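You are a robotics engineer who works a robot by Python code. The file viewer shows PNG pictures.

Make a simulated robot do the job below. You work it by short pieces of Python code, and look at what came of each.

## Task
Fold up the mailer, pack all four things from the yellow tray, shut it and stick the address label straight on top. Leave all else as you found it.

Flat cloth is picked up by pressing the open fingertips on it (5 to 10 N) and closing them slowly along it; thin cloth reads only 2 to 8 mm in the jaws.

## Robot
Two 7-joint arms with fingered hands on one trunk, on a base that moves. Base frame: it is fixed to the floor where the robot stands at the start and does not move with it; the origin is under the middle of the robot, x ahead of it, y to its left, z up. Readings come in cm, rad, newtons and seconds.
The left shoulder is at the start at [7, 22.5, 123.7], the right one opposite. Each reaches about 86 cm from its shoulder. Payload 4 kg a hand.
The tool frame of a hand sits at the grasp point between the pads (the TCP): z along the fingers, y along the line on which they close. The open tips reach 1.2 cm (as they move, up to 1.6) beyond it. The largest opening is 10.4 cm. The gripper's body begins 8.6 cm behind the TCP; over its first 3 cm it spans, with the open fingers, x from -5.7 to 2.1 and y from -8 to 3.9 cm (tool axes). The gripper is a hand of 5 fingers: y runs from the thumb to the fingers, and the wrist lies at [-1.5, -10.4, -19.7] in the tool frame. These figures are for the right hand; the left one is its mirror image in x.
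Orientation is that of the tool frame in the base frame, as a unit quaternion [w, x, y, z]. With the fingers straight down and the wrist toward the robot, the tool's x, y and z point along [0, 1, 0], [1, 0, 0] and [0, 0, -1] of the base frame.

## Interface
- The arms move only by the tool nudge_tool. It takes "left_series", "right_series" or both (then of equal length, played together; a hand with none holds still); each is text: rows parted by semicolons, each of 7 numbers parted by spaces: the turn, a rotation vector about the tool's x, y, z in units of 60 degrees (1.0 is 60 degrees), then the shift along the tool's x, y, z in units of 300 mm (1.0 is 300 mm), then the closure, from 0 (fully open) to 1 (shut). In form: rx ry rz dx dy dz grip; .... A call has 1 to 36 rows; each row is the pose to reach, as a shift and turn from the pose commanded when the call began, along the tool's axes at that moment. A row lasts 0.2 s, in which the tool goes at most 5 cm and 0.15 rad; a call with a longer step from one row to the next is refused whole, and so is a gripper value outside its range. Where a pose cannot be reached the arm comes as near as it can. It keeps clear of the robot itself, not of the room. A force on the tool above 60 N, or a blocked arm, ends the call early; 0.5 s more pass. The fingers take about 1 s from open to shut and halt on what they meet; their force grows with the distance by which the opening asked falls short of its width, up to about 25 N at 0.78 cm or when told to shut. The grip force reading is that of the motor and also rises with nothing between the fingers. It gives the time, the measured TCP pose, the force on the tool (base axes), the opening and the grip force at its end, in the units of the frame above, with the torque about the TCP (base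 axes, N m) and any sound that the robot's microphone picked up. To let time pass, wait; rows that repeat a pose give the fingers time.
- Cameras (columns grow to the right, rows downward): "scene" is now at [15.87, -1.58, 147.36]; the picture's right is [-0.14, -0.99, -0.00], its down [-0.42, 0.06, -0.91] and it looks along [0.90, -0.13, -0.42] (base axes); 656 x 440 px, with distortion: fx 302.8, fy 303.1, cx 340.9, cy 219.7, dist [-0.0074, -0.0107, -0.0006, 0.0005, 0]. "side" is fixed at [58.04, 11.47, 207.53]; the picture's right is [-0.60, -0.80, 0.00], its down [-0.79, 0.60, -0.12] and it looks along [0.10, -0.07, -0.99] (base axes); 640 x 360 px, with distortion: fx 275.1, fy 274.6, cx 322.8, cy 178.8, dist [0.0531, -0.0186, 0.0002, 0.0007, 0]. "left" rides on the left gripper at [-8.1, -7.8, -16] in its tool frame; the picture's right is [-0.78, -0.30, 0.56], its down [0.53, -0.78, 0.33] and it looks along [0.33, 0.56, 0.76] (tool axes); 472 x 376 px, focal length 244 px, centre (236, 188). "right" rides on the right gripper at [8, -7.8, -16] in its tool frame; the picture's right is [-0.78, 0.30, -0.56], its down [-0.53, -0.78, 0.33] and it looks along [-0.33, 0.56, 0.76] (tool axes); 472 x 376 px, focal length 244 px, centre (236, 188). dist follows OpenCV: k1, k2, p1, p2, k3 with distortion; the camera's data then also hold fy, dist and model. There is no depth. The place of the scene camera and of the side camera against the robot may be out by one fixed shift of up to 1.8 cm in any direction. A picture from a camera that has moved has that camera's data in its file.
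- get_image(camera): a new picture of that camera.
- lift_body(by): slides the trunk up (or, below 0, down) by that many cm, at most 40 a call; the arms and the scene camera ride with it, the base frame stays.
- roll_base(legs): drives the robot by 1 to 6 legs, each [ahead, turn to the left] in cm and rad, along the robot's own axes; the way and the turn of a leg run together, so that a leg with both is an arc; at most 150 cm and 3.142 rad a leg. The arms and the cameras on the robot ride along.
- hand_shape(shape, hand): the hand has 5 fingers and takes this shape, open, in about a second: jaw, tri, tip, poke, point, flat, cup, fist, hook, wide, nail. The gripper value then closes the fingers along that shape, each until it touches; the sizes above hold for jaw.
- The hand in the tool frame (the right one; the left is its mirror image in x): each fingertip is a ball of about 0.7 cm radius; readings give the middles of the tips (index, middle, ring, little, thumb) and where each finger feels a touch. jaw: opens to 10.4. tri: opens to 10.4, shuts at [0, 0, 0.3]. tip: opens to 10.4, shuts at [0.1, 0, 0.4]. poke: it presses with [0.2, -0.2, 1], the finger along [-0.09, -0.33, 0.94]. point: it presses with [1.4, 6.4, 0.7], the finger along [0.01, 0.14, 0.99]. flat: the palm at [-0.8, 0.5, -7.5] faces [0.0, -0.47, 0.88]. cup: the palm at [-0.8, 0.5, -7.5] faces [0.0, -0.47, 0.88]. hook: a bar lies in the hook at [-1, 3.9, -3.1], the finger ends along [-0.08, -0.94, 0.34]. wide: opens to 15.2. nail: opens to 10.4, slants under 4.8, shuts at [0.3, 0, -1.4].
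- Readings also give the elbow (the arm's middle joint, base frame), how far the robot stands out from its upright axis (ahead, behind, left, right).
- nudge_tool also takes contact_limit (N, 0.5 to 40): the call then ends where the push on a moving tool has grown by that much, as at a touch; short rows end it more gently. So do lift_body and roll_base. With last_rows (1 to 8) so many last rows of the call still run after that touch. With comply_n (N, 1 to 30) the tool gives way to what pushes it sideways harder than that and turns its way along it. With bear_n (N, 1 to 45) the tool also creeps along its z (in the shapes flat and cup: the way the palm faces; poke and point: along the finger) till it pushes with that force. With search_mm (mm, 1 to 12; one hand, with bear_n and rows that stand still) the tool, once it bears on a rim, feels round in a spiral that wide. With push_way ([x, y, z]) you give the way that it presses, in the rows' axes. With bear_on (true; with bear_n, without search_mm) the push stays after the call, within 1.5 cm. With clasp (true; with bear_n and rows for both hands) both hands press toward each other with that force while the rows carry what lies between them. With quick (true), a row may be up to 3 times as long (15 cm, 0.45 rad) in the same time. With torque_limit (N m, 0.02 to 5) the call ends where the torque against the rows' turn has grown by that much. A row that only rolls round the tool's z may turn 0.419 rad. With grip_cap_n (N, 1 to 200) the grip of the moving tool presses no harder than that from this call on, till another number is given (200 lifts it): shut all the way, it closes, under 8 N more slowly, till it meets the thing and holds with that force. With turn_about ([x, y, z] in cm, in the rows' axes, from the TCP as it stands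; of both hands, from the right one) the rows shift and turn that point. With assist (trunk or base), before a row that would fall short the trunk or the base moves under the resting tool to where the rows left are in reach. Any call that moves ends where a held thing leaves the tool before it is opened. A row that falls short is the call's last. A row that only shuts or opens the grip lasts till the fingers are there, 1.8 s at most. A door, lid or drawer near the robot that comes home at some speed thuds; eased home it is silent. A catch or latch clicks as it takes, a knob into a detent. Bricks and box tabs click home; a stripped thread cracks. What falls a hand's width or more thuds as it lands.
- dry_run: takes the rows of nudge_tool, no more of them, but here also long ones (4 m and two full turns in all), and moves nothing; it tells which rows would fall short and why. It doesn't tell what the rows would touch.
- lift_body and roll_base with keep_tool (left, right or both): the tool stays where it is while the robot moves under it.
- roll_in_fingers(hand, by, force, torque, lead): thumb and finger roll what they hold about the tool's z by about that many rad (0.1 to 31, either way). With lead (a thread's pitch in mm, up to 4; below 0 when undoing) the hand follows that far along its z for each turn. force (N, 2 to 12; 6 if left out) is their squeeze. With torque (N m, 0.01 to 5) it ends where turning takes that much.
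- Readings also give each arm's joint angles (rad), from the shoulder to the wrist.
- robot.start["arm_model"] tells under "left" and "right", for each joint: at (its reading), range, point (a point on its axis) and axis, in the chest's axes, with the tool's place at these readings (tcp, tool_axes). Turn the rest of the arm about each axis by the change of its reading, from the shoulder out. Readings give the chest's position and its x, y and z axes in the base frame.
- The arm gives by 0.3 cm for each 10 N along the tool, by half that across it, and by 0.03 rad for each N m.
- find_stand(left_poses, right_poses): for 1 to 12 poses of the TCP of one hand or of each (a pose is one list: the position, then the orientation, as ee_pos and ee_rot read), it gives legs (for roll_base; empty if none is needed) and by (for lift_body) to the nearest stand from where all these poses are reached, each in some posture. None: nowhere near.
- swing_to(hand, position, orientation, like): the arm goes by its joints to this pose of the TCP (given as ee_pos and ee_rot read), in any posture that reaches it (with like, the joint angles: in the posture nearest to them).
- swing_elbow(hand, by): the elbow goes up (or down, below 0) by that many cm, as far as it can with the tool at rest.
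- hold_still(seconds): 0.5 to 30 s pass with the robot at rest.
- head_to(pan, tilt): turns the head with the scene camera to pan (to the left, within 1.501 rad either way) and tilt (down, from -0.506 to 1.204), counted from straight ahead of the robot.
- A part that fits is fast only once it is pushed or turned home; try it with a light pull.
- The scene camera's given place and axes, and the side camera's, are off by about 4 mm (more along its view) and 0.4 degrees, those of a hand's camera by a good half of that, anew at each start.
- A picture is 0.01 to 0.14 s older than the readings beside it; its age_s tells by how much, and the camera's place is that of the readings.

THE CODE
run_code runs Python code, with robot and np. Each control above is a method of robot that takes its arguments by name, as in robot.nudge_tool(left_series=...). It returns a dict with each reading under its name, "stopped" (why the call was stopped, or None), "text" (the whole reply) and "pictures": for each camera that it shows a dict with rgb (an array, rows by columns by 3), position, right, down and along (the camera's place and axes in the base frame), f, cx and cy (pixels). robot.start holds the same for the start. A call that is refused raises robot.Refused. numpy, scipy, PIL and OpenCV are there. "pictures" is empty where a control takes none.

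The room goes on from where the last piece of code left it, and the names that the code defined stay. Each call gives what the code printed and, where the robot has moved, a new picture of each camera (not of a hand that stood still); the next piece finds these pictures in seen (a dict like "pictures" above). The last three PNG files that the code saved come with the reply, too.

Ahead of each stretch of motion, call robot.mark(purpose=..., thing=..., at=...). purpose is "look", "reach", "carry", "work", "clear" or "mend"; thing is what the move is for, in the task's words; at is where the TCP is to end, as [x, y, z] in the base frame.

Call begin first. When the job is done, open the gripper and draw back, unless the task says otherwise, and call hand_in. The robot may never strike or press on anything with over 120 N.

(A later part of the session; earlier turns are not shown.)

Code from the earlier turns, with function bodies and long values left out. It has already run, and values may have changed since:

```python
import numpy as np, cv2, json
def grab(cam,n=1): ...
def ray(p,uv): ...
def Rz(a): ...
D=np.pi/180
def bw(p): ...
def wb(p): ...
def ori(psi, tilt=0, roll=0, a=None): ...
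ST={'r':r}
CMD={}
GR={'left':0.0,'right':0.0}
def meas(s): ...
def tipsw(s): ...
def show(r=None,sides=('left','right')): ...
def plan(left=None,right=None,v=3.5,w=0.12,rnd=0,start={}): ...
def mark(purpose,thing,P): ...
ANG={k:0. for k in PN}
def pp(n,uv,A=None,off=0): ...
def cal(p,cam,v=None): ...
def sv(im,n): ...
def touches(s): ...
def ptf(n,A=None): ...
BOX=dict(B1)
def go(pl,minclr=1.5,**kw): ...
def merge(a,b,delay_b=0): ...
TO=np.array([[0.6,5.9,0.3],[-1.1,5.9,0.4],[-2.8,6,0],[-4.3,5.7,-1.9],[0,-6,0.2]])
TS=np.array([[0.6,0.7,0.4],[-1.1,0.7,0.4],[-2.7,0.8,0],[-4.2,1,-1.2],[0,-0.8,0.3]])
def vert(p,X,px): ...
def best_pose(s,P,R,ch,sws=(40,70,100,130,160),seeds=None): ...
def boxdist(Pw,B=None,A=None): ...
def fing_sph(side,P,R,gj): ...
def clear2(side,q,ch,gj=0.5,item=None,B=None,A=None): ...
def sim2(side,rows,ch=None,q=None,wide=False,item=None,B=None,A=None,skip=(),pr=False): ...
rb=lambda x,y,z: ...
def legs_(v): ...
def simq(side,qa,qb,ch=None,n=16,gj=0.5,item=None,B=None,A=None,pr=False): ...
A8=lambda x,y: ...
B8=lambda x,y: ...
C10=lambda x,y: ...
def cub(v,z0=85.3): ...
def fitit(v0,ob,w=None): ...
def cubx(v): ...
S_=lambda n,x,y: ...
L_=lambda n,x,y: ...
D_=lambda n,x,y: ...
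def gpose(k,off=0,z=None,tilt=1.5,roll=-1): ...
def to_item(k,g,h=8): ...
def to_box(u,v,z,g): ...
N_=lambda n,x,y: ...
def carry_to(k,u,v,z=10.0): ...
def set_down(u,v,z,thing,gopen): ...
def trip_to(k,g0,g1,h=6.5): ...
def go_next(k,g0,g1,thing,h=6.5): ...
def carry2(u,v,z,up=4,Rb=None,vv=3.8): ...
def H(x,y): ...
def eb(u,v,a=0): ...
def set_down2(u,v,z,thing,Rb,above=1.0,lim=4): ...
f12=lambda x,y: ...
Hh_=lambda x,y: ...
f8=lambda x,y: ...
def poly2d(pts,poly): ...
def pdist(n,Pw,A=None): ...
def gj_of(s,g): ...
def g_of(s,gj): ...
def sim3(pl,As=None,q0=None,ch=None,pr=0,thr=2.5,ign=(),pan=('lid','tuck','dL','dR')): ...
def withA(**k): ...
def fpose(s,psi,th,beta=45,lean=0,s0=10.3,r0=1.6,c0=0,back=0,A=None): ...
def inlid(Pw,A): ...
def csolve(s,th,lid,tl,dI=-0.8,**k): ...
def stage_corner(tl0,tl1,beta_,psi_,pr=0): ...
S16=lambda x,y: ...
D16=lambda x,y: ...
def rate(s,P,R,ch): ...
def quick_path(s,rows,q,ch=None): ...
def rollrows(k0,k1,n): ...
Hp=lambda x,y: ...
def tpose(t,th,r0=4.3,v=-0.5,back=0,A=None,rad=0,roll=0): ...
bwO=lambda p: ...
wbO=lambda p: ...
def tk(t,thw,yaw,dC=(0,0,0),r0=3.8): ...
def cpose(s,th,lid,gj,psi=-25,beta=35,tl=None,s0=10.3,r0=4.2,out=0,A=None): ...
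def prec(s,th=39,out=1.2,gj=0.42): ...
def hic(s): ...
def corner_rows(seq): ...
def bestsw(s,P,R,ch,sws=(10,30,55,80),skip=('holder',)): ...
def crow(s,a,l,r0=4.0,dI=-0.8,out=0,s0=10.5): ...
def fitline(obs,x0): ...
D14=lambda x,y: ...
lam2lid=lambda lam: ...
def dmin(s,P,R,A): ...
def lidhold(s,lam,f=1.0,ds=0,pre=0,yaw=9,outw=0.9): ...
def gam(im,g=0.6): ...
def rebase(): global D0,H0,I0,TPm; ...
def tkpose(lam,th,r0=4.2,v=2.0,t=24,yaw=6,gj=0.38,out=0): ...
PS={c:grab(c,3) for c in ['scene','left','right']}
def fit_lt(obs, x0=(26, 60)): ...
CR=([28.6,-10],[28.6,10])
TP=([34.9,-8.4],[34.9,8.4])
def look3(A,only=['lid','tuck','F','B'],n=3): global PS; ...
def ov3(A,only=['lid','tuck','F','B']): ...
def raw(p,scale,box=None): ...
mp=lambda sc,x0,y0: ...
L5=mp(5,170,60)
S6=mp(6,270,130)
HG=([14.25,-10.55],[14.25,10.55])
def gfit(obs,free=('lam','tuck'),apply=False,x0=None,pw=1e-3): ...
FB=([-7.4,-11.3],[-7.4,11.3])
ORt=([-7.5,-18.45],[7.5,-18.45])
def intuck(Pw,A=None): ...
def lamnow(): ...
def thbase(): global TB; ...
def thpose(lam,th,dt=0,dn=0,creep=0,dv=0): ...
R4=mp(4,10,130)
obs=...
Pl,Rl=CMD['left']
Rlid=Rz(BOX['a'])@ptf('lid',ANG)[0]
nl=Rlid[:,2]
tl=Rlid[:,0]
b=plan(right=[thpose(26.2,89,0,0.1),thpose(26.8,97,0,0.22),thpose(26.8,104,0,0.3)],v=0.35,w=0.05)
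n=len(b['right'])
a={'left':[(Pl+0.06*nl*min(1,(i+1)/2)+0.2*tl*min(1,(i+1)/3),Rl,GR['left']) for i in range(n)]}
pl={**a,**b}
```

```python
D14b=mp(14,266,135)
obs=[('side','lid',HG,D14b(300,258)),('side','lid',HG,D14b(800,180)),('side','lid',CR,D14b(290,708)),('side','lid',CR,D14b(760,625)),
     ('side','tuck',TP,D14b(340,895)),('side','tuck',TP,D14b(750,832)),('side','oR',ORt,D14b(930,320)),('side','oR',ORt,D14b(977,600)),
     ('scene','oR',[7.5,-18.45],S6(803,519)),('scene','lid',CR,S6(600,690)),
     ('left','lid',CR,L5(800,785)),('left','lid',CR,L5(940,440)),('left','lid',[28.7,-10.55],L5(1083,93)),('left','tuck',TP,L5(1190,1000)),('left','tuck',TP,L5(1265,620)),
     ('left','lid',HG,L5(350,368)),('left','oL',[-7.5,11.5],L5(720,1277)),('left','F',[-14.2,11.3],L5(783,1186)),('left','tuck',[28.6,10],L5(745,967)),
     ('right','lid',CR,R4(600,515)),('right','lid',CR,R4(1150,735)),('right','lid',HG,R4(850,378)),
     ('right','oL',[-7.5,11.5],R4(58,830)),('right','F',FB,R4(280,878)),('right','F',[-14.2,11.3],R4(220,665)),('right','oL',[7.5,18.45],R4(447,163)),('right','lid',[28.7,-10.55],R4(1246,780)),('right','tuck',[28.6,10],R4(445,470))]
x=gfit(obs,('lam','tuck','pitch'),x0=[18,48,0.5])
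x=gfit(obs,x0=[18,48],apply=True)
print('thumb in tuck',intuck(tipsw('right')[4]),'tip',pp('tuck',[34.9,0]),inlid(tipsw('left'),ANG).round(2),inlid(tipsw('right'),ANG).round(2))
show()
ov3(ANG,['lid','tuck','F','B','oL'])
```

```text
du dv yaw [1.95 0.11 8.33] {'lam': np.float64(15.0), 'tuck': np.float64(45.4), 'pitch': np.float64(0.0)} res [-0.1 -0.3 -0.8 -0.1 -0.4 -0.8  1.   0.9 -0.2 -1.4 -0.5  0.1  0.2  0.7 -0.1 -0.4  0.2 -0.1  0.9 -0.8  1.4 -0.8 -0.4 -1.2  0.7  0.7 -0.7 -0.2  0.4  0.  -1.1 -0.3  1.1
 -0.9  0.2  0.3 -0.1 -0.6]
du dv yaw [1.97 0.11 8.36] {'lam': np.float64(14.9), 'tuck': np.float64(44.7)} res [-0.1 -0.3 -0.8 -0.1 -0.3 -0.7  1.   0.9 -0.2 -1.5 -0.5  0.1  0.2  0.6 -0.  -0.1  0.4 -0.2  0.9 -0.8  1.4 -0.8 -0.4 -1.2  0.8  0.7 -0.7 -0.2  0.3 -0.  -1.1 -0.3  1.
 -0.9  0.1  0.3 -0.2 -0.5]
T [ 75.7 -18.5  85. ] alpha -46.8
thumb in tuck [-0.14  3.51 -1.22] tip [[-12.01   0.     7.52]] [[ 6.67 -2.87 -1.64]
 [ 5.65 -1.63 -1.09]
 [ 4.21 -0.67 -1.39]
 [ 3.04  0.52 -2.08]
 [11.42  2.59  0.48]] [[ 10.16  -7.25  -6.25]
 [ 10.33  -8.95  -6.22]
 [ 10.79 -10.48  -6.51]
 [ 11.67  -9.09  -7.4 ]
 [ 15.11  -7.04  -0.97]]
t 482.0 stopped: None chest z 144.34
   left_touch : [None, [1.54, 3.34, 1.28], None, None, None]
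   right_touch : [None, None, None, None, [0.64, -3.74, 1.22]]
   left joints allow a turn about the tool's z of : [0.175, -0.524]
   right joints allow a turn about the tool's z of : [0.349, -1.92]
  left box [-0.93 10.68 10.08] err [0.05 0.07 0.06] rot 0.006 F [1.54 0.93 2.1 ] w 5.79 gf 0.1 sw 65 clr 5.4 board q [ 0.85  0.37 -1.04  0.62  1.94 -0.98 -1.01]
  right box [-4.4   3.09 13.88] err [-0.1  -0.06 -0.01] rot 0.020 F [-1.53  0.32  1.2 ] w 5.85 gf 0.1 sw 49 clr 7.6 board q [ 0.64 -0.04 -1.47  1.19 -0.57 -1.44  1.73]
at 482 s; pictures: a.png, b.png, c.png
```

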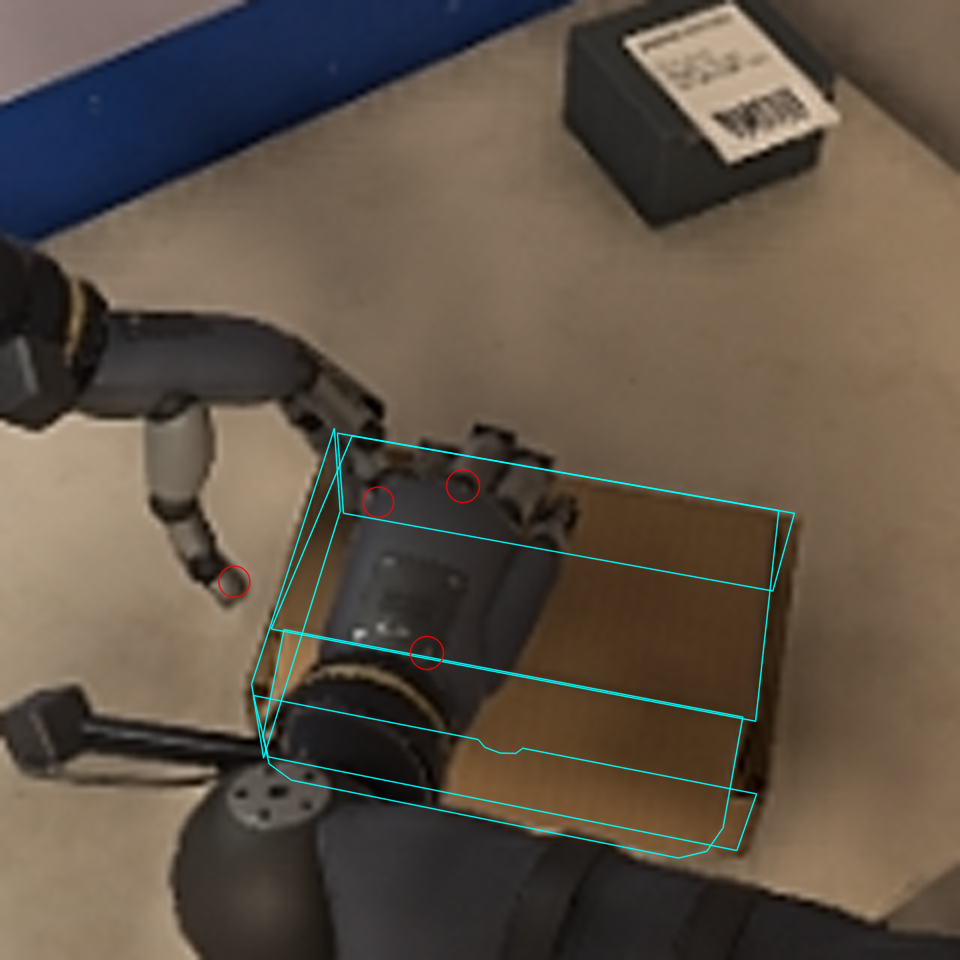

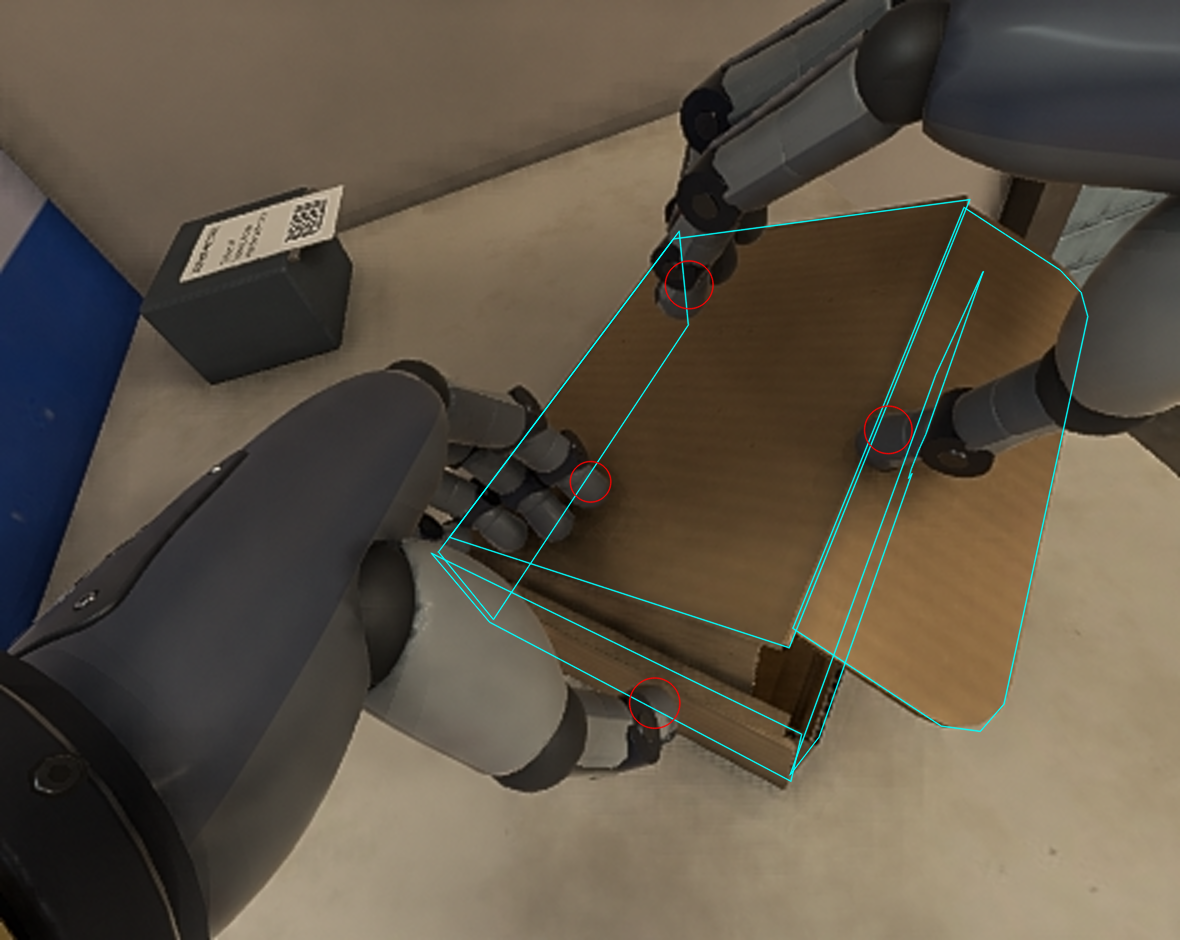

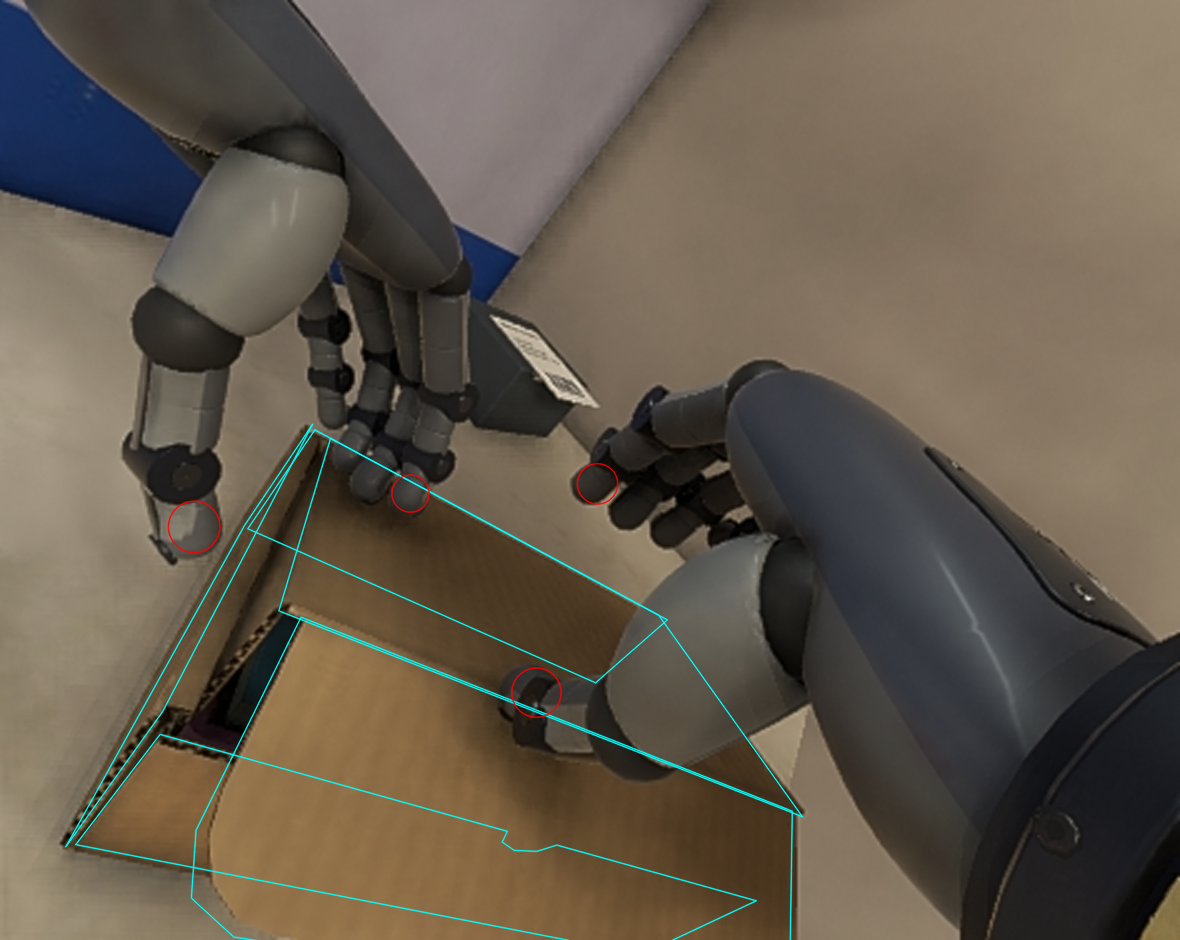

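```python
def onplane(p,cam,px,s,x=0):
    q=cal(p,cam); P,R=meas(s); o=R.T@(q['position']-P); d=R.T@ray(q,px)[0]; t=(x-o[0])/d[0]; return (o+t*d).round(2),round(t/p['f'],4)
for nm,px in [('tip',R4(272,335)),('nail end',R4(240,383)),('nail root',R4(203,337)),('IP',R4(255,238)),('MP',R4(262,12)),('IP palmar',R4(316,228)),('tip palmar',R4(316,330))]:
    print('left thumb',nm,onplane(PS['right'],'right',px,'left'))
for nm,px in [('tip',Hp(195,528)),('MP',Hp(188,325)),('MP palmar',Hp(243,345)),('thenar1',Hp(300,305)),('thenar2',Hp(345,235)),('base',Hp(335,165))]:
    print('left thumb',nm,onplane(PS['right'],'right',px,'left'))
for nm,px in [('tip',L5(912,587)),('IP',L5(1062,560)),('MP',L5(1320,480)),('MP palmar',L5(1240,410)),('thenar1',L5(1300,290)),('thenar2',L5(1400,150))]:
    print('right thumb',nm,onplane(PS['left'],'left',px,'right'))
print(TO,TS)
sv(raw(PS['right'],6,(30,20,220,250)),'a.png')
```

```text
left thumb tip (array([ 0.  , -3.77,  0.61]), np.float64(0.082))
left thumb nail end (array([ 0.  , -4.22,  1.41]), np.float64(0.0828))
left thumb nail root (array([ 0.  , -4.86,  0.38]), np.float64(0.0796))
left thumb IP (array([-0.  , -4.19, -1.26]), np.float64(0.078))
left thumb MP (array([ 0.  , -4.38, -4.96]), np.float64(0.0731))
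left thumb IP palmar (array([ 0.  , -3.21, -1.3 ]), np.float64(0.0798))
left thumb tip palmar (array([-0.  , -3.01,  0.69]), np.float64(0.0836))
left thumb tip (array([-0.  , -3.78,  0.42]), np.float64(0.0816))
left thumb MP (array([ 0.  , -4.41, -5.14]), np.float64(0.0729))
left thumb MP palmar (array([ 0.  , -3.02, -4.73]), np.float64(0.0761))
left thumb thenar1 (array([ 0.  , -1.53, -5.94]), np.float64(0.0787))
left thumb thenar2 (array([ 0.  , -0.43, -8.04]), np.float64(0.0808))
left thumb base (array([ 0.  , -1.07, -9.71]), np.float64(0.0793))
right thumb tip (array([ 0.  , -3.73,  1.19]), np.float64(0.0852))
right thumb IP (array([ 0.  , -4.37, -1.11]), np.float64(0.0796))
right thumb MP (array([ 0.  , -4.79, -4.35]), np.float64(0.0722))
right thumb MP palmar (array([ 0.  , -3.59, -4.4 ]), np.float64(0.0702))
right thumb thenar1 (array([-0.  , -2.72, -5.8 ]), np.float64(0.0659))
right thumb thenar2 (array([ 0.  , -2.04, -7.27]), np.float64(0.0622))
[[ 0.6  5.9  0.3]
 [-1.1  5.9  0.4]
 [-2.8  6.   0. ]
 [-4.3  5.7 -1.9]
 [ 0.  -6.   0.2]] [[ 0.6  0.7  0.4]
 [-1.1  0.7  0.4]
 [-2.7  0.8  0. ]
 [-4.2  1.  -1.2]
 [ 0.  -0.8  0.3]]
at 482 s; pictures: a.png
```

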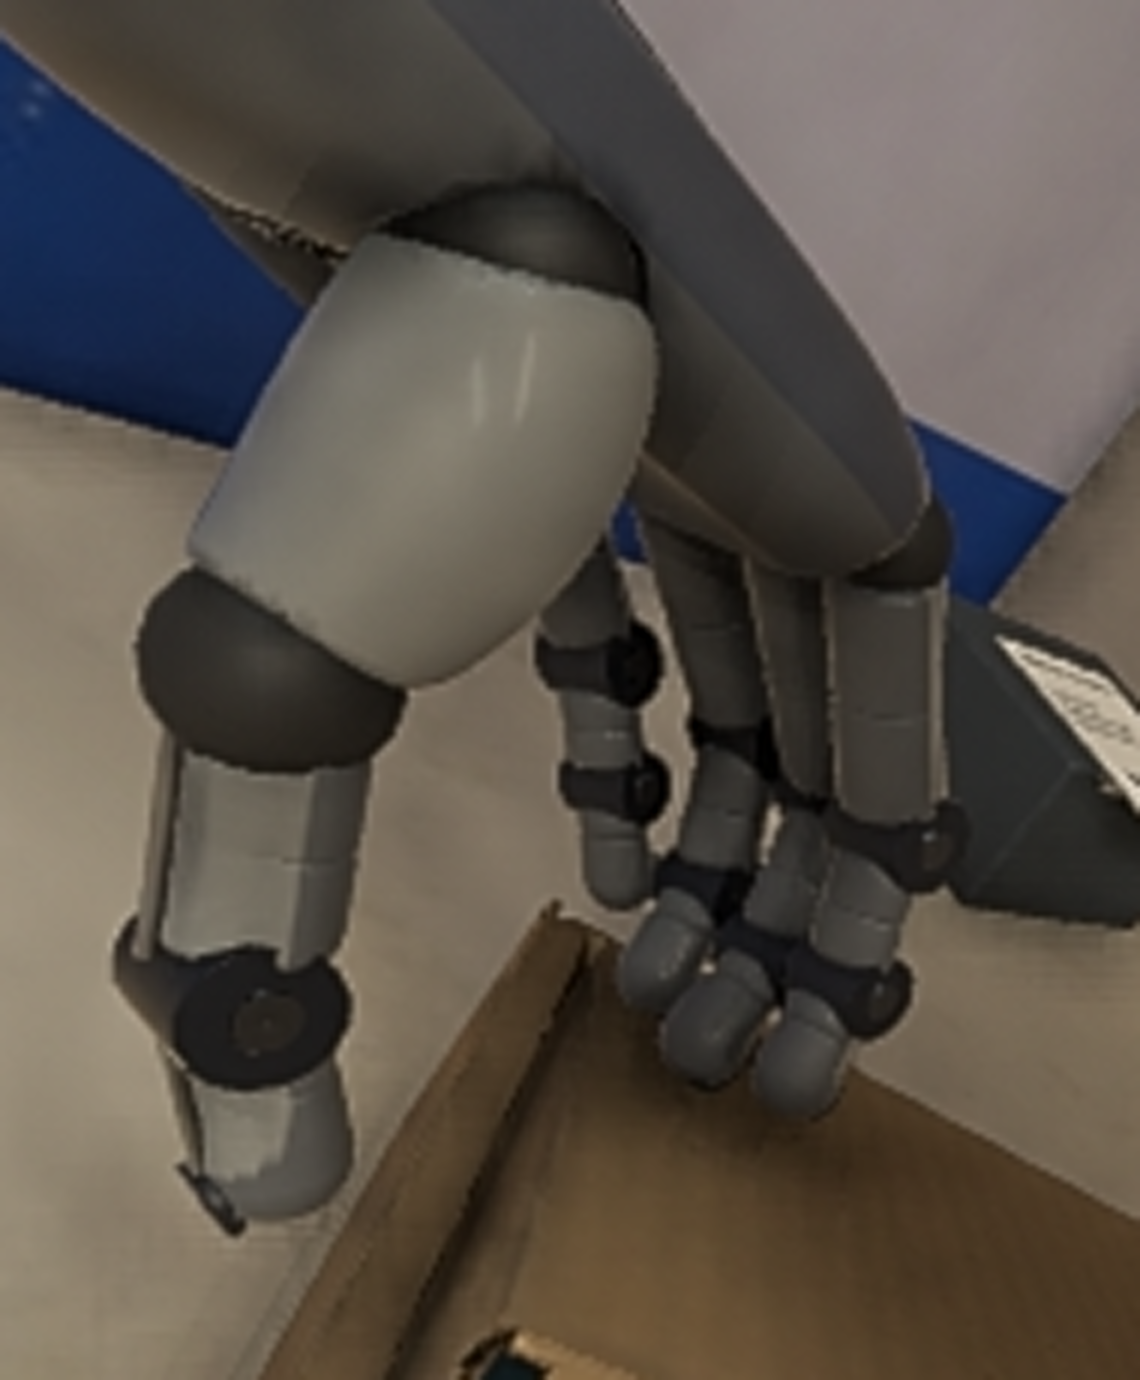

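```python
WG=[0.0,0.316,0.576,1.0]
WT={'th':np.array([[-8.3,-1.35],[-6.0,0.2],[-4.02,0.24],[-0.8,0.3]]),'mi':np.array([[8.3,-1.3],[5.9,0.4],[3.88,0.4],[0.7,0.4]])}
def wtip(g):
    o=[]
    for k in('th','mi'):
        T=WT[k]; y=np.interp(g,WG,T[:,0]); z=np.interp(g,WG,T[:,1])
        if g<0.316 and len(WG)==4: z=T[1,1]+(T[0,1]-T[1,1])*((0.316-g)/0.316)**1.4
        o.append(np.array([y,z]))
    return o
def claw(lam,th,r,s,pt=0,pf=0,v=0,yaw=0,g=None,t=None,pr=False):
    A=withA(lid=lam2lid(lam),tuck=th)
    a=pp('tuck',[28.6+r,v],A,-0.93+pt)[0]; b=pp('lid',[14.25+s,v],A,-0.83+pf)[0]; d=(b-a)[[0,2]]
    if g is None:
        gs=np.linspace(0,0.9,181); g=gs[np.argmin([abs(np.linalg.norm(np.subtract(*wtip(x)))-np.linalg.norm(d)) for x in gs])]
    T,M=wtip(g)
    if t is None: t=(np.arctan2(d[1],d[0])+np.arctan2((M-T)[1],(M-T)[0]))/D
    R=ori(yaw,t,0); P=bw(a)-R@[0,T[0],T[1]]
    if pr: print('th',th,'lam',lam,'thumb',a.round(2),'fing',b.round(2),'g %.3f t %.1f'%(g,t),'TCP',wb(P).round(2),'crease in tool',(R.T@(bw(pp('lid',[28.6,v],A)[0])-P)).round(1)[1:],'tip',pp('tuck',[34.9,0],A)[0][[0,2]].round(2))
    return P,R,float(g)
rr_=lambda th:5.1-0.011*(th-45)
W=[claw(30,th,rr_(th),5.3,pr=True) for th in (62,75,85,95,103)]+[claw(l,103,rr_(103),5.3,pr=True) for l in(26,22)]
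g0=W[0][2]; t0=-7.5
Hov=claw(30,45,5.1,5.3,pt=-1.3,g=g0,t=t0,pr=True); T0=claw(30,45,5.1,5.3,g=g0,t=t0,pr=True)
Pr,Rr=CMD['right']
wp=[(Pr+[0,0,1.6],Rr,None),Hov]
pl=plan(right=wp,v=2.5,w=0.12,rnd=0.8)
q=sim3(pl,withA(lid=lam2lid(18)),pr=2)
pl2=plan(right=[T0]+W,v=0.7,w=0.05,start={'right':Hov})
n=len(pl2['right']); print(n)
q2=sim3(pl2,withA(lid=lam2lid(22),tuck=103),q0=q,pr=4,pan=())
```

```text
th 62 lam 30 thumb [-9.76  0.   12.31] fing [ 3.15  0.   10.32] g 0.240 t -8.0 TCP [-3.27 -0.   11.39] crease in tool [-2.2 -2.5] tip [-10.44  10.79]
th 75 lam 30 thumb [-9.13  0.   11.41] fing [ 3.15  0.   10.32] g 0.285 t -4.2 TCP [-2.91 -0.   11.1 ] crease in tool [-2.4 -2.9] tip [-9.55  9.67]
th 85 lam 30 thumb [-8.53  0.   10.84] fing [ 3.15  0.   10.32] g 0.330 t -1.6 TCP [-2.64 -0.   10.88] crease in tool [-2.6 -3.2] tip [-8.71  8.96]
th 95 lam 30 thumb [-7.86  0.   10.39] fing [ 3.15  0.   10.32] g 0.375 t 0.6 TCP [-2.32  0.   10.66] crease in tool [-2.7 -3.5] tip [-7.76  8.41]
th 103 lam 30 thumb [-7.29  0.   10.13] fing [ 3.15  0.   10.32] g 0.410 t 2.1 TCP [-2.02 -0.   10.53] crease in tool [-2.9 -3.7] tip [-6.94  8.1 ]
th 103 lam 26 thumb [-7.48  0.    9.1 ] fing [ 2.93  0.   10.02] g 0.410 t 6.1 TCP [-2.25  0.    9.87] crease in tool [-2.9 -3.7] tip [-6.99  7.1 ]
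th 103 lam 22 thumb [-7.59  0.    8.06] fing [2.73 0.   9.7 ] g 0.410 t 10.1 TCP [-2.43  0.    9.2 ] crease in tool [-2.9 -3.7] tip [-6.96  6.1 ]
th 45 lam 30 thumb [-10.6    0.    14.96] fing [ 3.15  0.   10.32] g 0.240 t -7.5 TCP [-4.11  0.   14.09] crease in tool [-1.   0.1] tip [-11.18  12.49]
th 45 lam 30 thumb [-10.27   0.    13.7 ] fing [ 3.15  0.   10.32] g 0.240 t -7.5 TCP [-3.77  0.   12.84] crease in tool [-1.5 -1.1] tip [-11.18  12.49]
   r 0 [-4.3  3.1 15. ] [ 0.65 -0.02 -1.47  1.23 -0.58 -1.45  1.72] sw 49 {'lid': (0.8, 'T'), 'tuck': (0.8, 'T')}
   r 2 [-4.2  2.2 15.1] [ 0.67  0.03 -1.37  1.34 -0.36 -1.41  1.55] sw 48 {'lid': (1.9, 'T'), 'tuck': (1.8, 'T')}
   r 4 [-4.2  1.2 14.6] [ 0.71  0.07 -1.26  1.36 -0.08 -1.38  1.38] sw 48 {}
   r 6 [-4.1  0.2 14.2] [ 0.75  0.08 -1.17  1.31  0.18 -1.37  1.21] sw 47 {}
   r 7 [-4.1  0.  14.1] [ 0.76  0.08 -1.15  1.29  0.24 -1.37  1.16] sw 47 {}
right 8 rows {'walls': (4.9, 0, 'T'), 'lid': (0.8, 0, 'T'), 'tuck': (0.8, 0, 'T')} jm (0.38, 2, 0) e 0.001 dq 0.14 sw 47 [ 0.76  0.08 -1.15  1.29  0.24 -1.37  1.16]
 hand-hand (4.0, 4, 'cam', 'cam')
12
   r 0 [-4.  -0.  13.8] [ 0.76  0.07 -1.15  1.28  0.24 -1.36  1.16] sw 47 {}
   r 4 [-3.2  0.  11.4] [ 0.75  0.05 -1.16  1.17  0.23 -1.28  1.16] sw 47 {}
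   r 8 [-2.1  0.  10.3] [ 0.71  0.07 -1.23  1.19 -0.   -1.19  1.31] sw 49 {'walls': (2.0, 'T')}
   r 11 [-2.4  0.   9.2] [ 0.66  0.07 -1.28  1.2  -0.16 -1.16  1.42] sw 49 {'walls': (0.4, 'T')}
right 12 rows {'walls': (0.4, 11, 'T')} jm (0.45, 2, 4) e 0.000 dq 0.07 sw 49 [ 0.66  0.07 -1.28  1.2  -0.16 -1.16  1.42]
 hand-hand (3.6, 4, 'cam', 'cam')
at 482 s; pictures: none, as the robot has not moved
```

```python
rebase()
b=plan(left=[lidhold('left',l,0) for l in (18,22,26,29.5)],v=0.4,w=0.1); print(len(b['left']),[wb(x[0]).round(2).tolist() for x in b['left']])
plm=merge(pl,b,6); n=len(plm['left'])
As=[withA(lid=lam2lid(l)) for l in np.r_[[17]*6,np.linspace(19,30,n-6)]]
sim3(plm,As)
mark('mend','tuck flap of the mailer',Hov[0])
r=go(plm,1.0)
print(touches('right'),touches('left'),r['right_fingertips'],wtip(GR['right']))
look3(withA(tuck=45,lid=lam2lid(30)),['lid','tuck','F','B','oL'])
```

```text
lam 14.9 {'left': np.float64(-1.0117530130465069), 'right': np.float64(-6.301046599300471)} {'left': array([ 6.7 , -2.94, -1.56]), 'right': array([10.11, -7.14, -6.34])}
6 [[-0.91, 10.61, 10.14], [-0.76, 10.61, 10.37], [-0.58, 10.61, 10.63], [-0.38, 10.61, 10.88], [-0.21, 10.61, 11.09], [-0.11, 10.61, 11.2]]
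right 12 rows {'walls': (4.9, 0, 'T'), 'lid': (0.9, 0, 'T'), 'tuck': (1.0, 0, 'T')} jm (0.38, 2, 0) e 0.001 dq 0.14 sw 47 [ 0.76  0.08 -1.15  1.29  0.24 -1.37  1.16]
left 12 rows {'board': (5.4, 5, 'fa1'), 'walls': (1.7, 5, 'R'), 'lid': (0.1, 6, 'M'), 'tuck': (3.6, 5, 'T'), 'dL': (0.6, 6, 'R')} jm (0.59, 4, 10) e 0.000 dq 0.02 sw 65 [ 0.88  0.37 -1.05  0.63  1.93 -0.99 -0.98]
 hand-hand (3.8, 4, 'cam', 'cam')
 pred right 12 rows clr (7.6, 'board', 0) jm (0.38, 2, 0) ikerr 0.001 sw 47
 pred left 12 rows clr (5.4, 'board', 5) jm (0.59, 4, 10) ikerr 0.000 sw 65
 dry: every row is in reach
t 484.9 stopped: None chest z 144.3
   left joints allow a turn about the tool's z of : [0.175, -2.269]
   right joints allow a turn about the tool's z of : [0.698, -1.92]
  left box [-0.06 10.52 11.1 ] err [ 0.05 -0.09 -0.1 ] rot 0.008 F [-0.14  0.26  0.7 ] w 5.97 gf 0.1 sw 65 clr 6.3 board q [ 0.88  0.36 -1.04  0.61  1.93 -1.   -0.99]
  right box [-4.1   0.02 14.12] err [0.   0.02 0.03] rot 0.009 F [-0.13 -0.18 -0.5 ] w 11.56 gf 0.0 sw 47 clr 17.9 board q [ 0.76  0.07 -1.15  1.28  0.25 -1.38  1.17]
None None [[0.61, 6.41, -0.12], [-1.08, 6.51, 0.14], [-2.81, 6.55, -0.3], [-4.18, 5.77, -1.92], [-0.04, -6.65, -0.25]] [array([-6.55, -0.01]), array([6.48, 0.17])]
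at 485 s; pictures: scene, right, left, side, a.png, b.png, c.png
```

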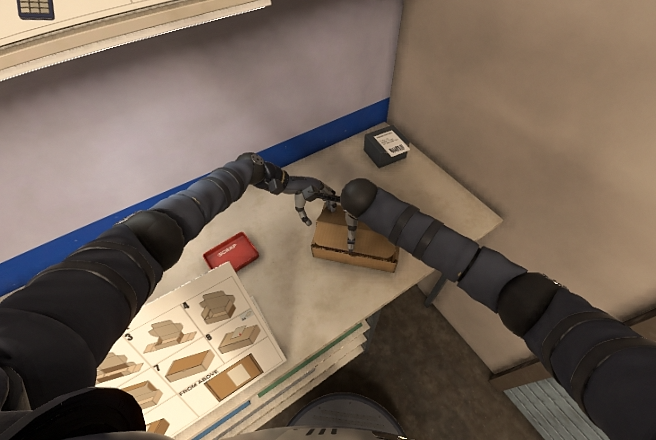

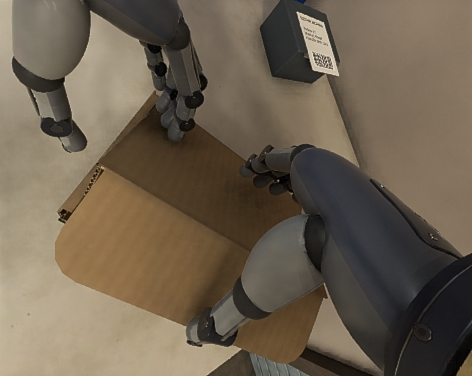

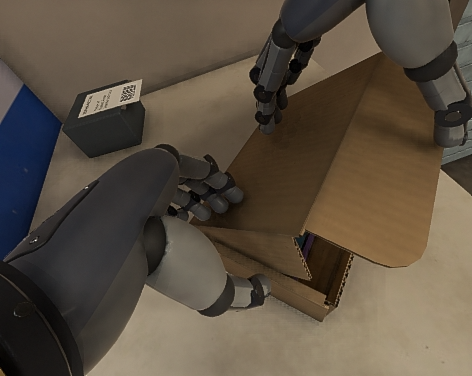

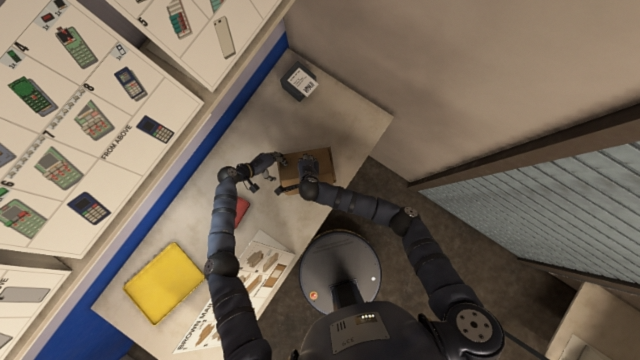

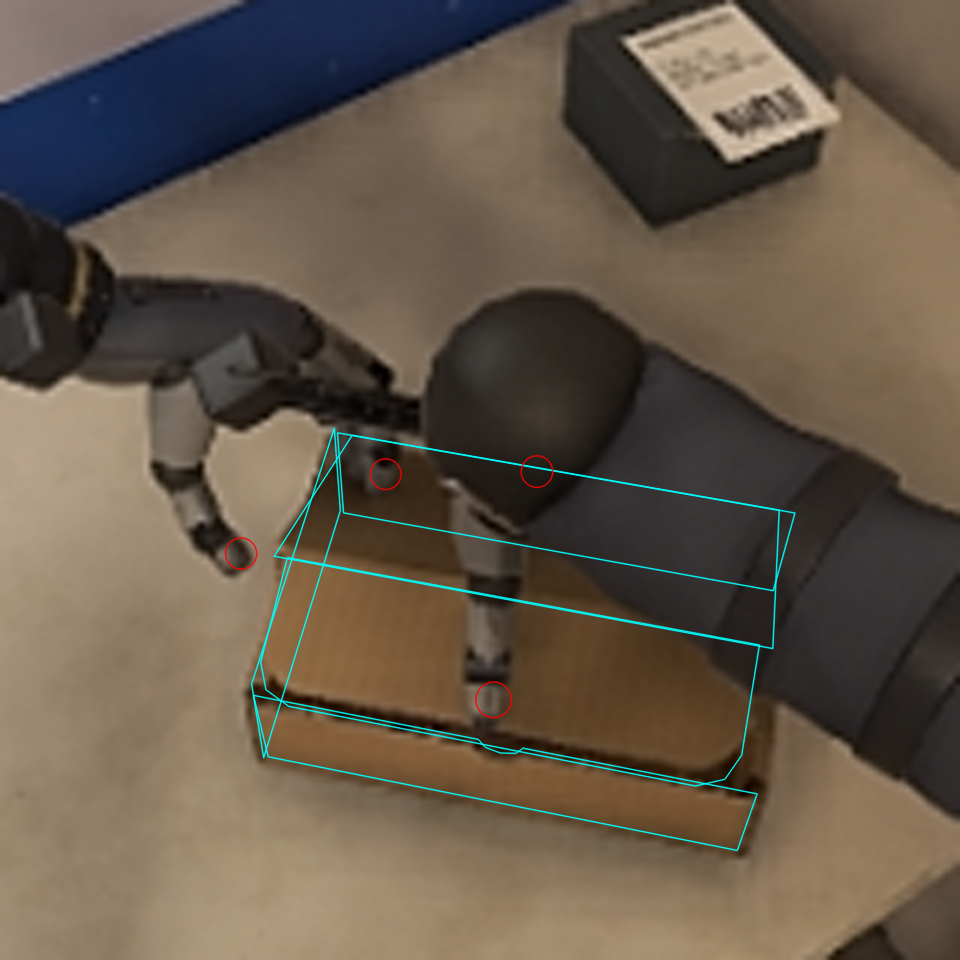

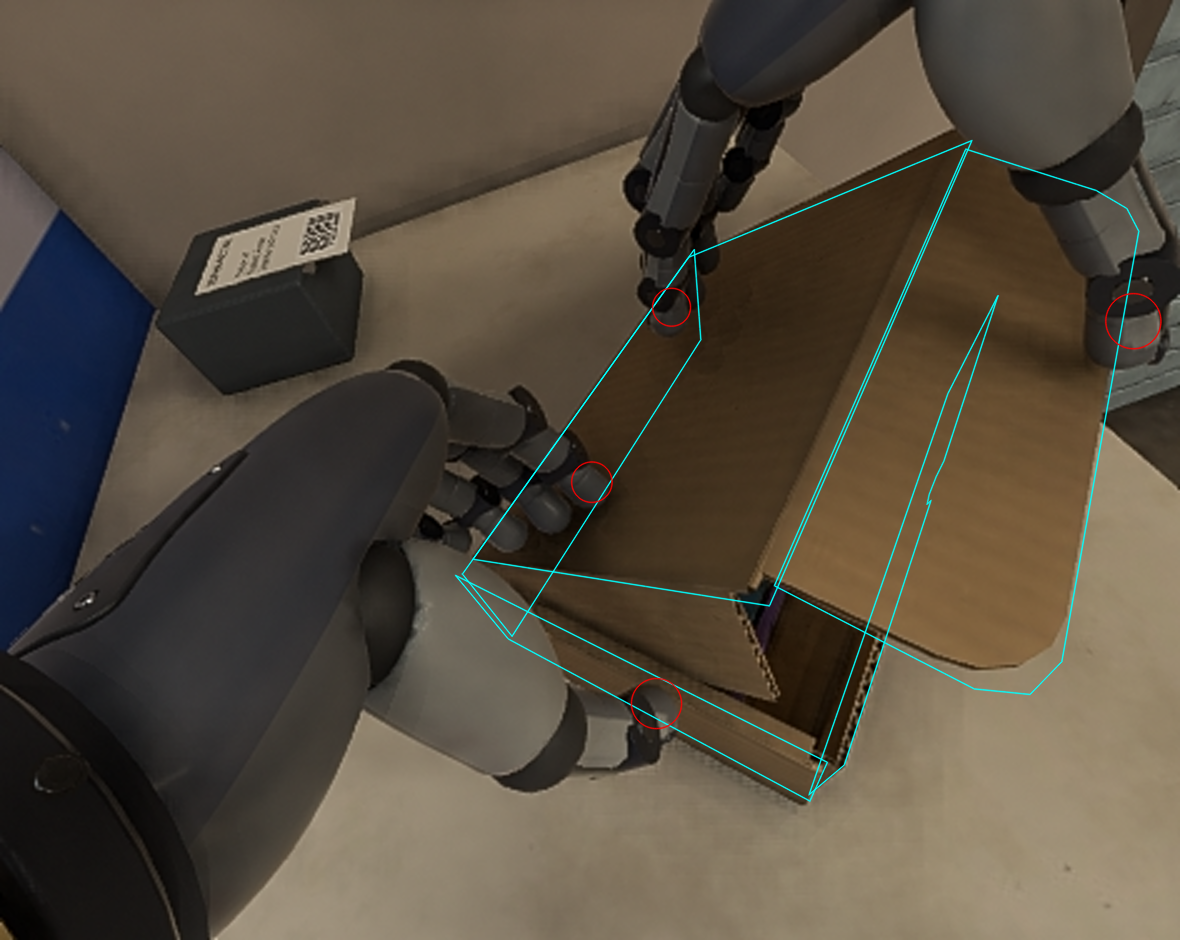

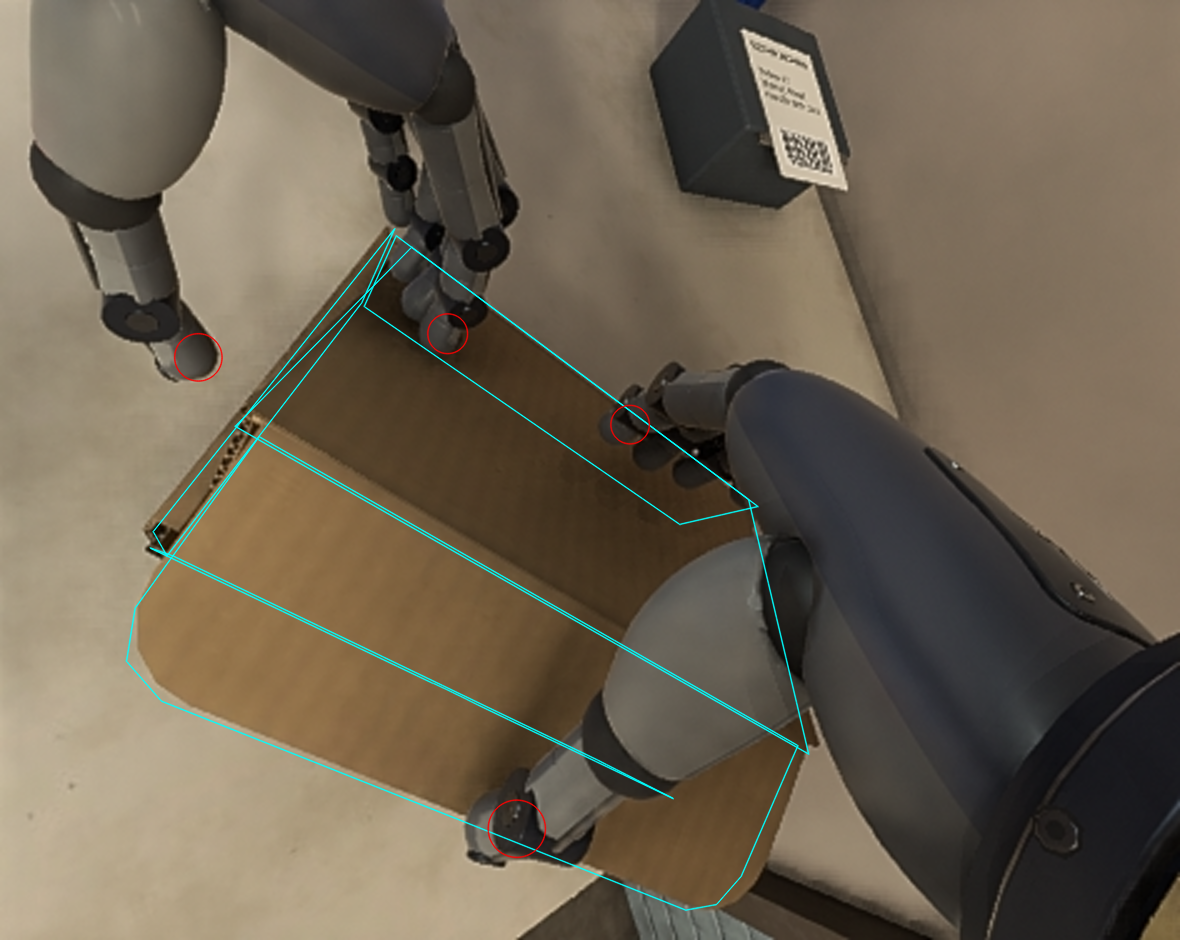

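```python
PS['side']=grab('side',4)
obs=[('scene','lid',CR,S6(340,555)),('scene','lid',CR,S6(440,573)),('scene','tuck',TP,S6(400,712)),('scene','tuck',TP,S6(620,755)),('scene','oL',[-7.5,11.5],S6(259,760)),('scene','oR',[-7.5,-11.5],S6(742,856)),
     ('left','lid',CR,Hp(800,480)),('left','lid',CR,Hp(900,265)),('left','tuck',TP,Hp(1075,570)),('left','tuck',TP,Hp(1100,425)),('left','lid',HG,Hp(600,385)),('left','oL',[-7.5,11.5],Hp(806,806)),('left','tuck',[28.6,10],Hp(765,573)),
     ('right','lid',CR,Hp(400,497)),('right','lid',CR,Hp(600,612)),('right','tuck',TP,Hp(300,752)),('right','tuck',TP,Hp(650,890)),('right','lid',HG,Hp(560,362)),('right','oL',[7.5,18.45],Hp(391,227)),('right','F',[-14.2,11.3],Hp(147,549))]
x=gfit(obs,x0=[32,45])
x=gfit(obs,x0=[32,45],pw=3,apply=True)
print('thumb in tuck',intuck(tipsw('right')[4]),inlid(tipsw('left'),ANG).round(2),inlid(tipsw('right'),ANG).round(2))
WG=[0.0,0.24,0.316,0.576,1.0]
WT={'th':np.array([[-8.3,-1.35],[-6.65,-0.22],[-6.0,0.15],[-4.02,0.24],[-0.8,0.3]]),'mi':np.array([[8.3,-1.3],[6.5,0.1],[5.9,0.38],[3.88,0.4],[0.7,0.4]])}
rr_=lambda th:5.2-0.011*(th-45)
for th in (62,75,85,95,103): claw(31,th,rr_(th),5.3,pr=True)
ov3(ANG,['lid','tuck','F','B','oL'])
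```

```text
du dv yaw [-0.04  0.04 -0.12] {'lam': np.float64(32.2), 'tuck': np.float64(46.7)} res [-0.4 -0.3  0.5  0.6  0.  -0.5  0.  -0.3  0.2 -0.   0.1  0.5 -0.9  0.5 -0.1 -0.2 -0.3 -0.2  0.3 -0.7  0.1 -1.  -0.  -0.2 -0.5  0.4]
du dv yaw [-0.03  0.04 -0.05] {'lam': np.float64(32.2), 'tuck': np.float64(46.6)} res [-0.4 -0.3  0.5  0.5  0.1 -0.5  0.1 -0.3  0.3 -0.1  0.2  0.4 -0.9  0.5 -0.1 -0.1 -0.3 -0.2  0.3 -0.6 -0.  -1.  -0.1 -0.2 -0.4  0.4]
T [ 75.7 -18.5  85. ] alpha -46.9
thumb in tuck [ 5.45 -0.05 -2.12] [[ 6.63 -3.07 -0.93]
 [ 5.37 -1.96 -0.94]
 [ 4.2  -0.86 -1.41]
 [ 3.29  0.34 -2.41]
 [10.56  2.39  2.5 ]] [[  7.67  -9.98  -2.73]
 [  7.48  -9.43  -2.54]
 [  7.63  -7.7   -2.96]
 [  9.01  -6.34  -4.12]
 [ 19.64 -10.5    2.5 ]]
th 62 lam 31 thumb [-9.75  0.   12.56] fing [ 3.21  0.   10.39] g 0.240 t -8.1 TCP [-3.2  0.  11.4] crease in tool [-2.2 -2.7] tip [-10.37  11.1 ]
th 75 lam 31 thumb [-9.12  0.   11.63] fing [ 3.21  0.   10.39] g 0.285 t -4.5 TCP [-2.88  0.   11.14] crease in tool [-2.3 -3. ] tip [-9.5   9.96]
th 85 lam 31 thumb [-8.52  0.   11.04] fing [ 3.21  0.   10.39] g 0.325 t -2.0 TCP [-2.59 -0.   10.98] crease in tool [-2.5 -3.3] tip [-8.68  9.24]
th 95 lam 31 thumb [-7.85  0.   10.57] fing [ 3.21  0.   10.39] g 0.370 t 0.2 TCP [-2.26 -0.   10.76] crease in tool [-2.7 -3.6] tip [-7.73  8.68]
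th 103 lam 31 thumb [-7.27  0.   10.29] fing [ 3.21  0.   10.39] g 0.410 t 1.7 TCP [-1.99 -0.   10.63] crease in tool [-2.9 -3.8] tip [-6.92  8.35]
at 485 s; pictures: a.png, b.png, c.png
```

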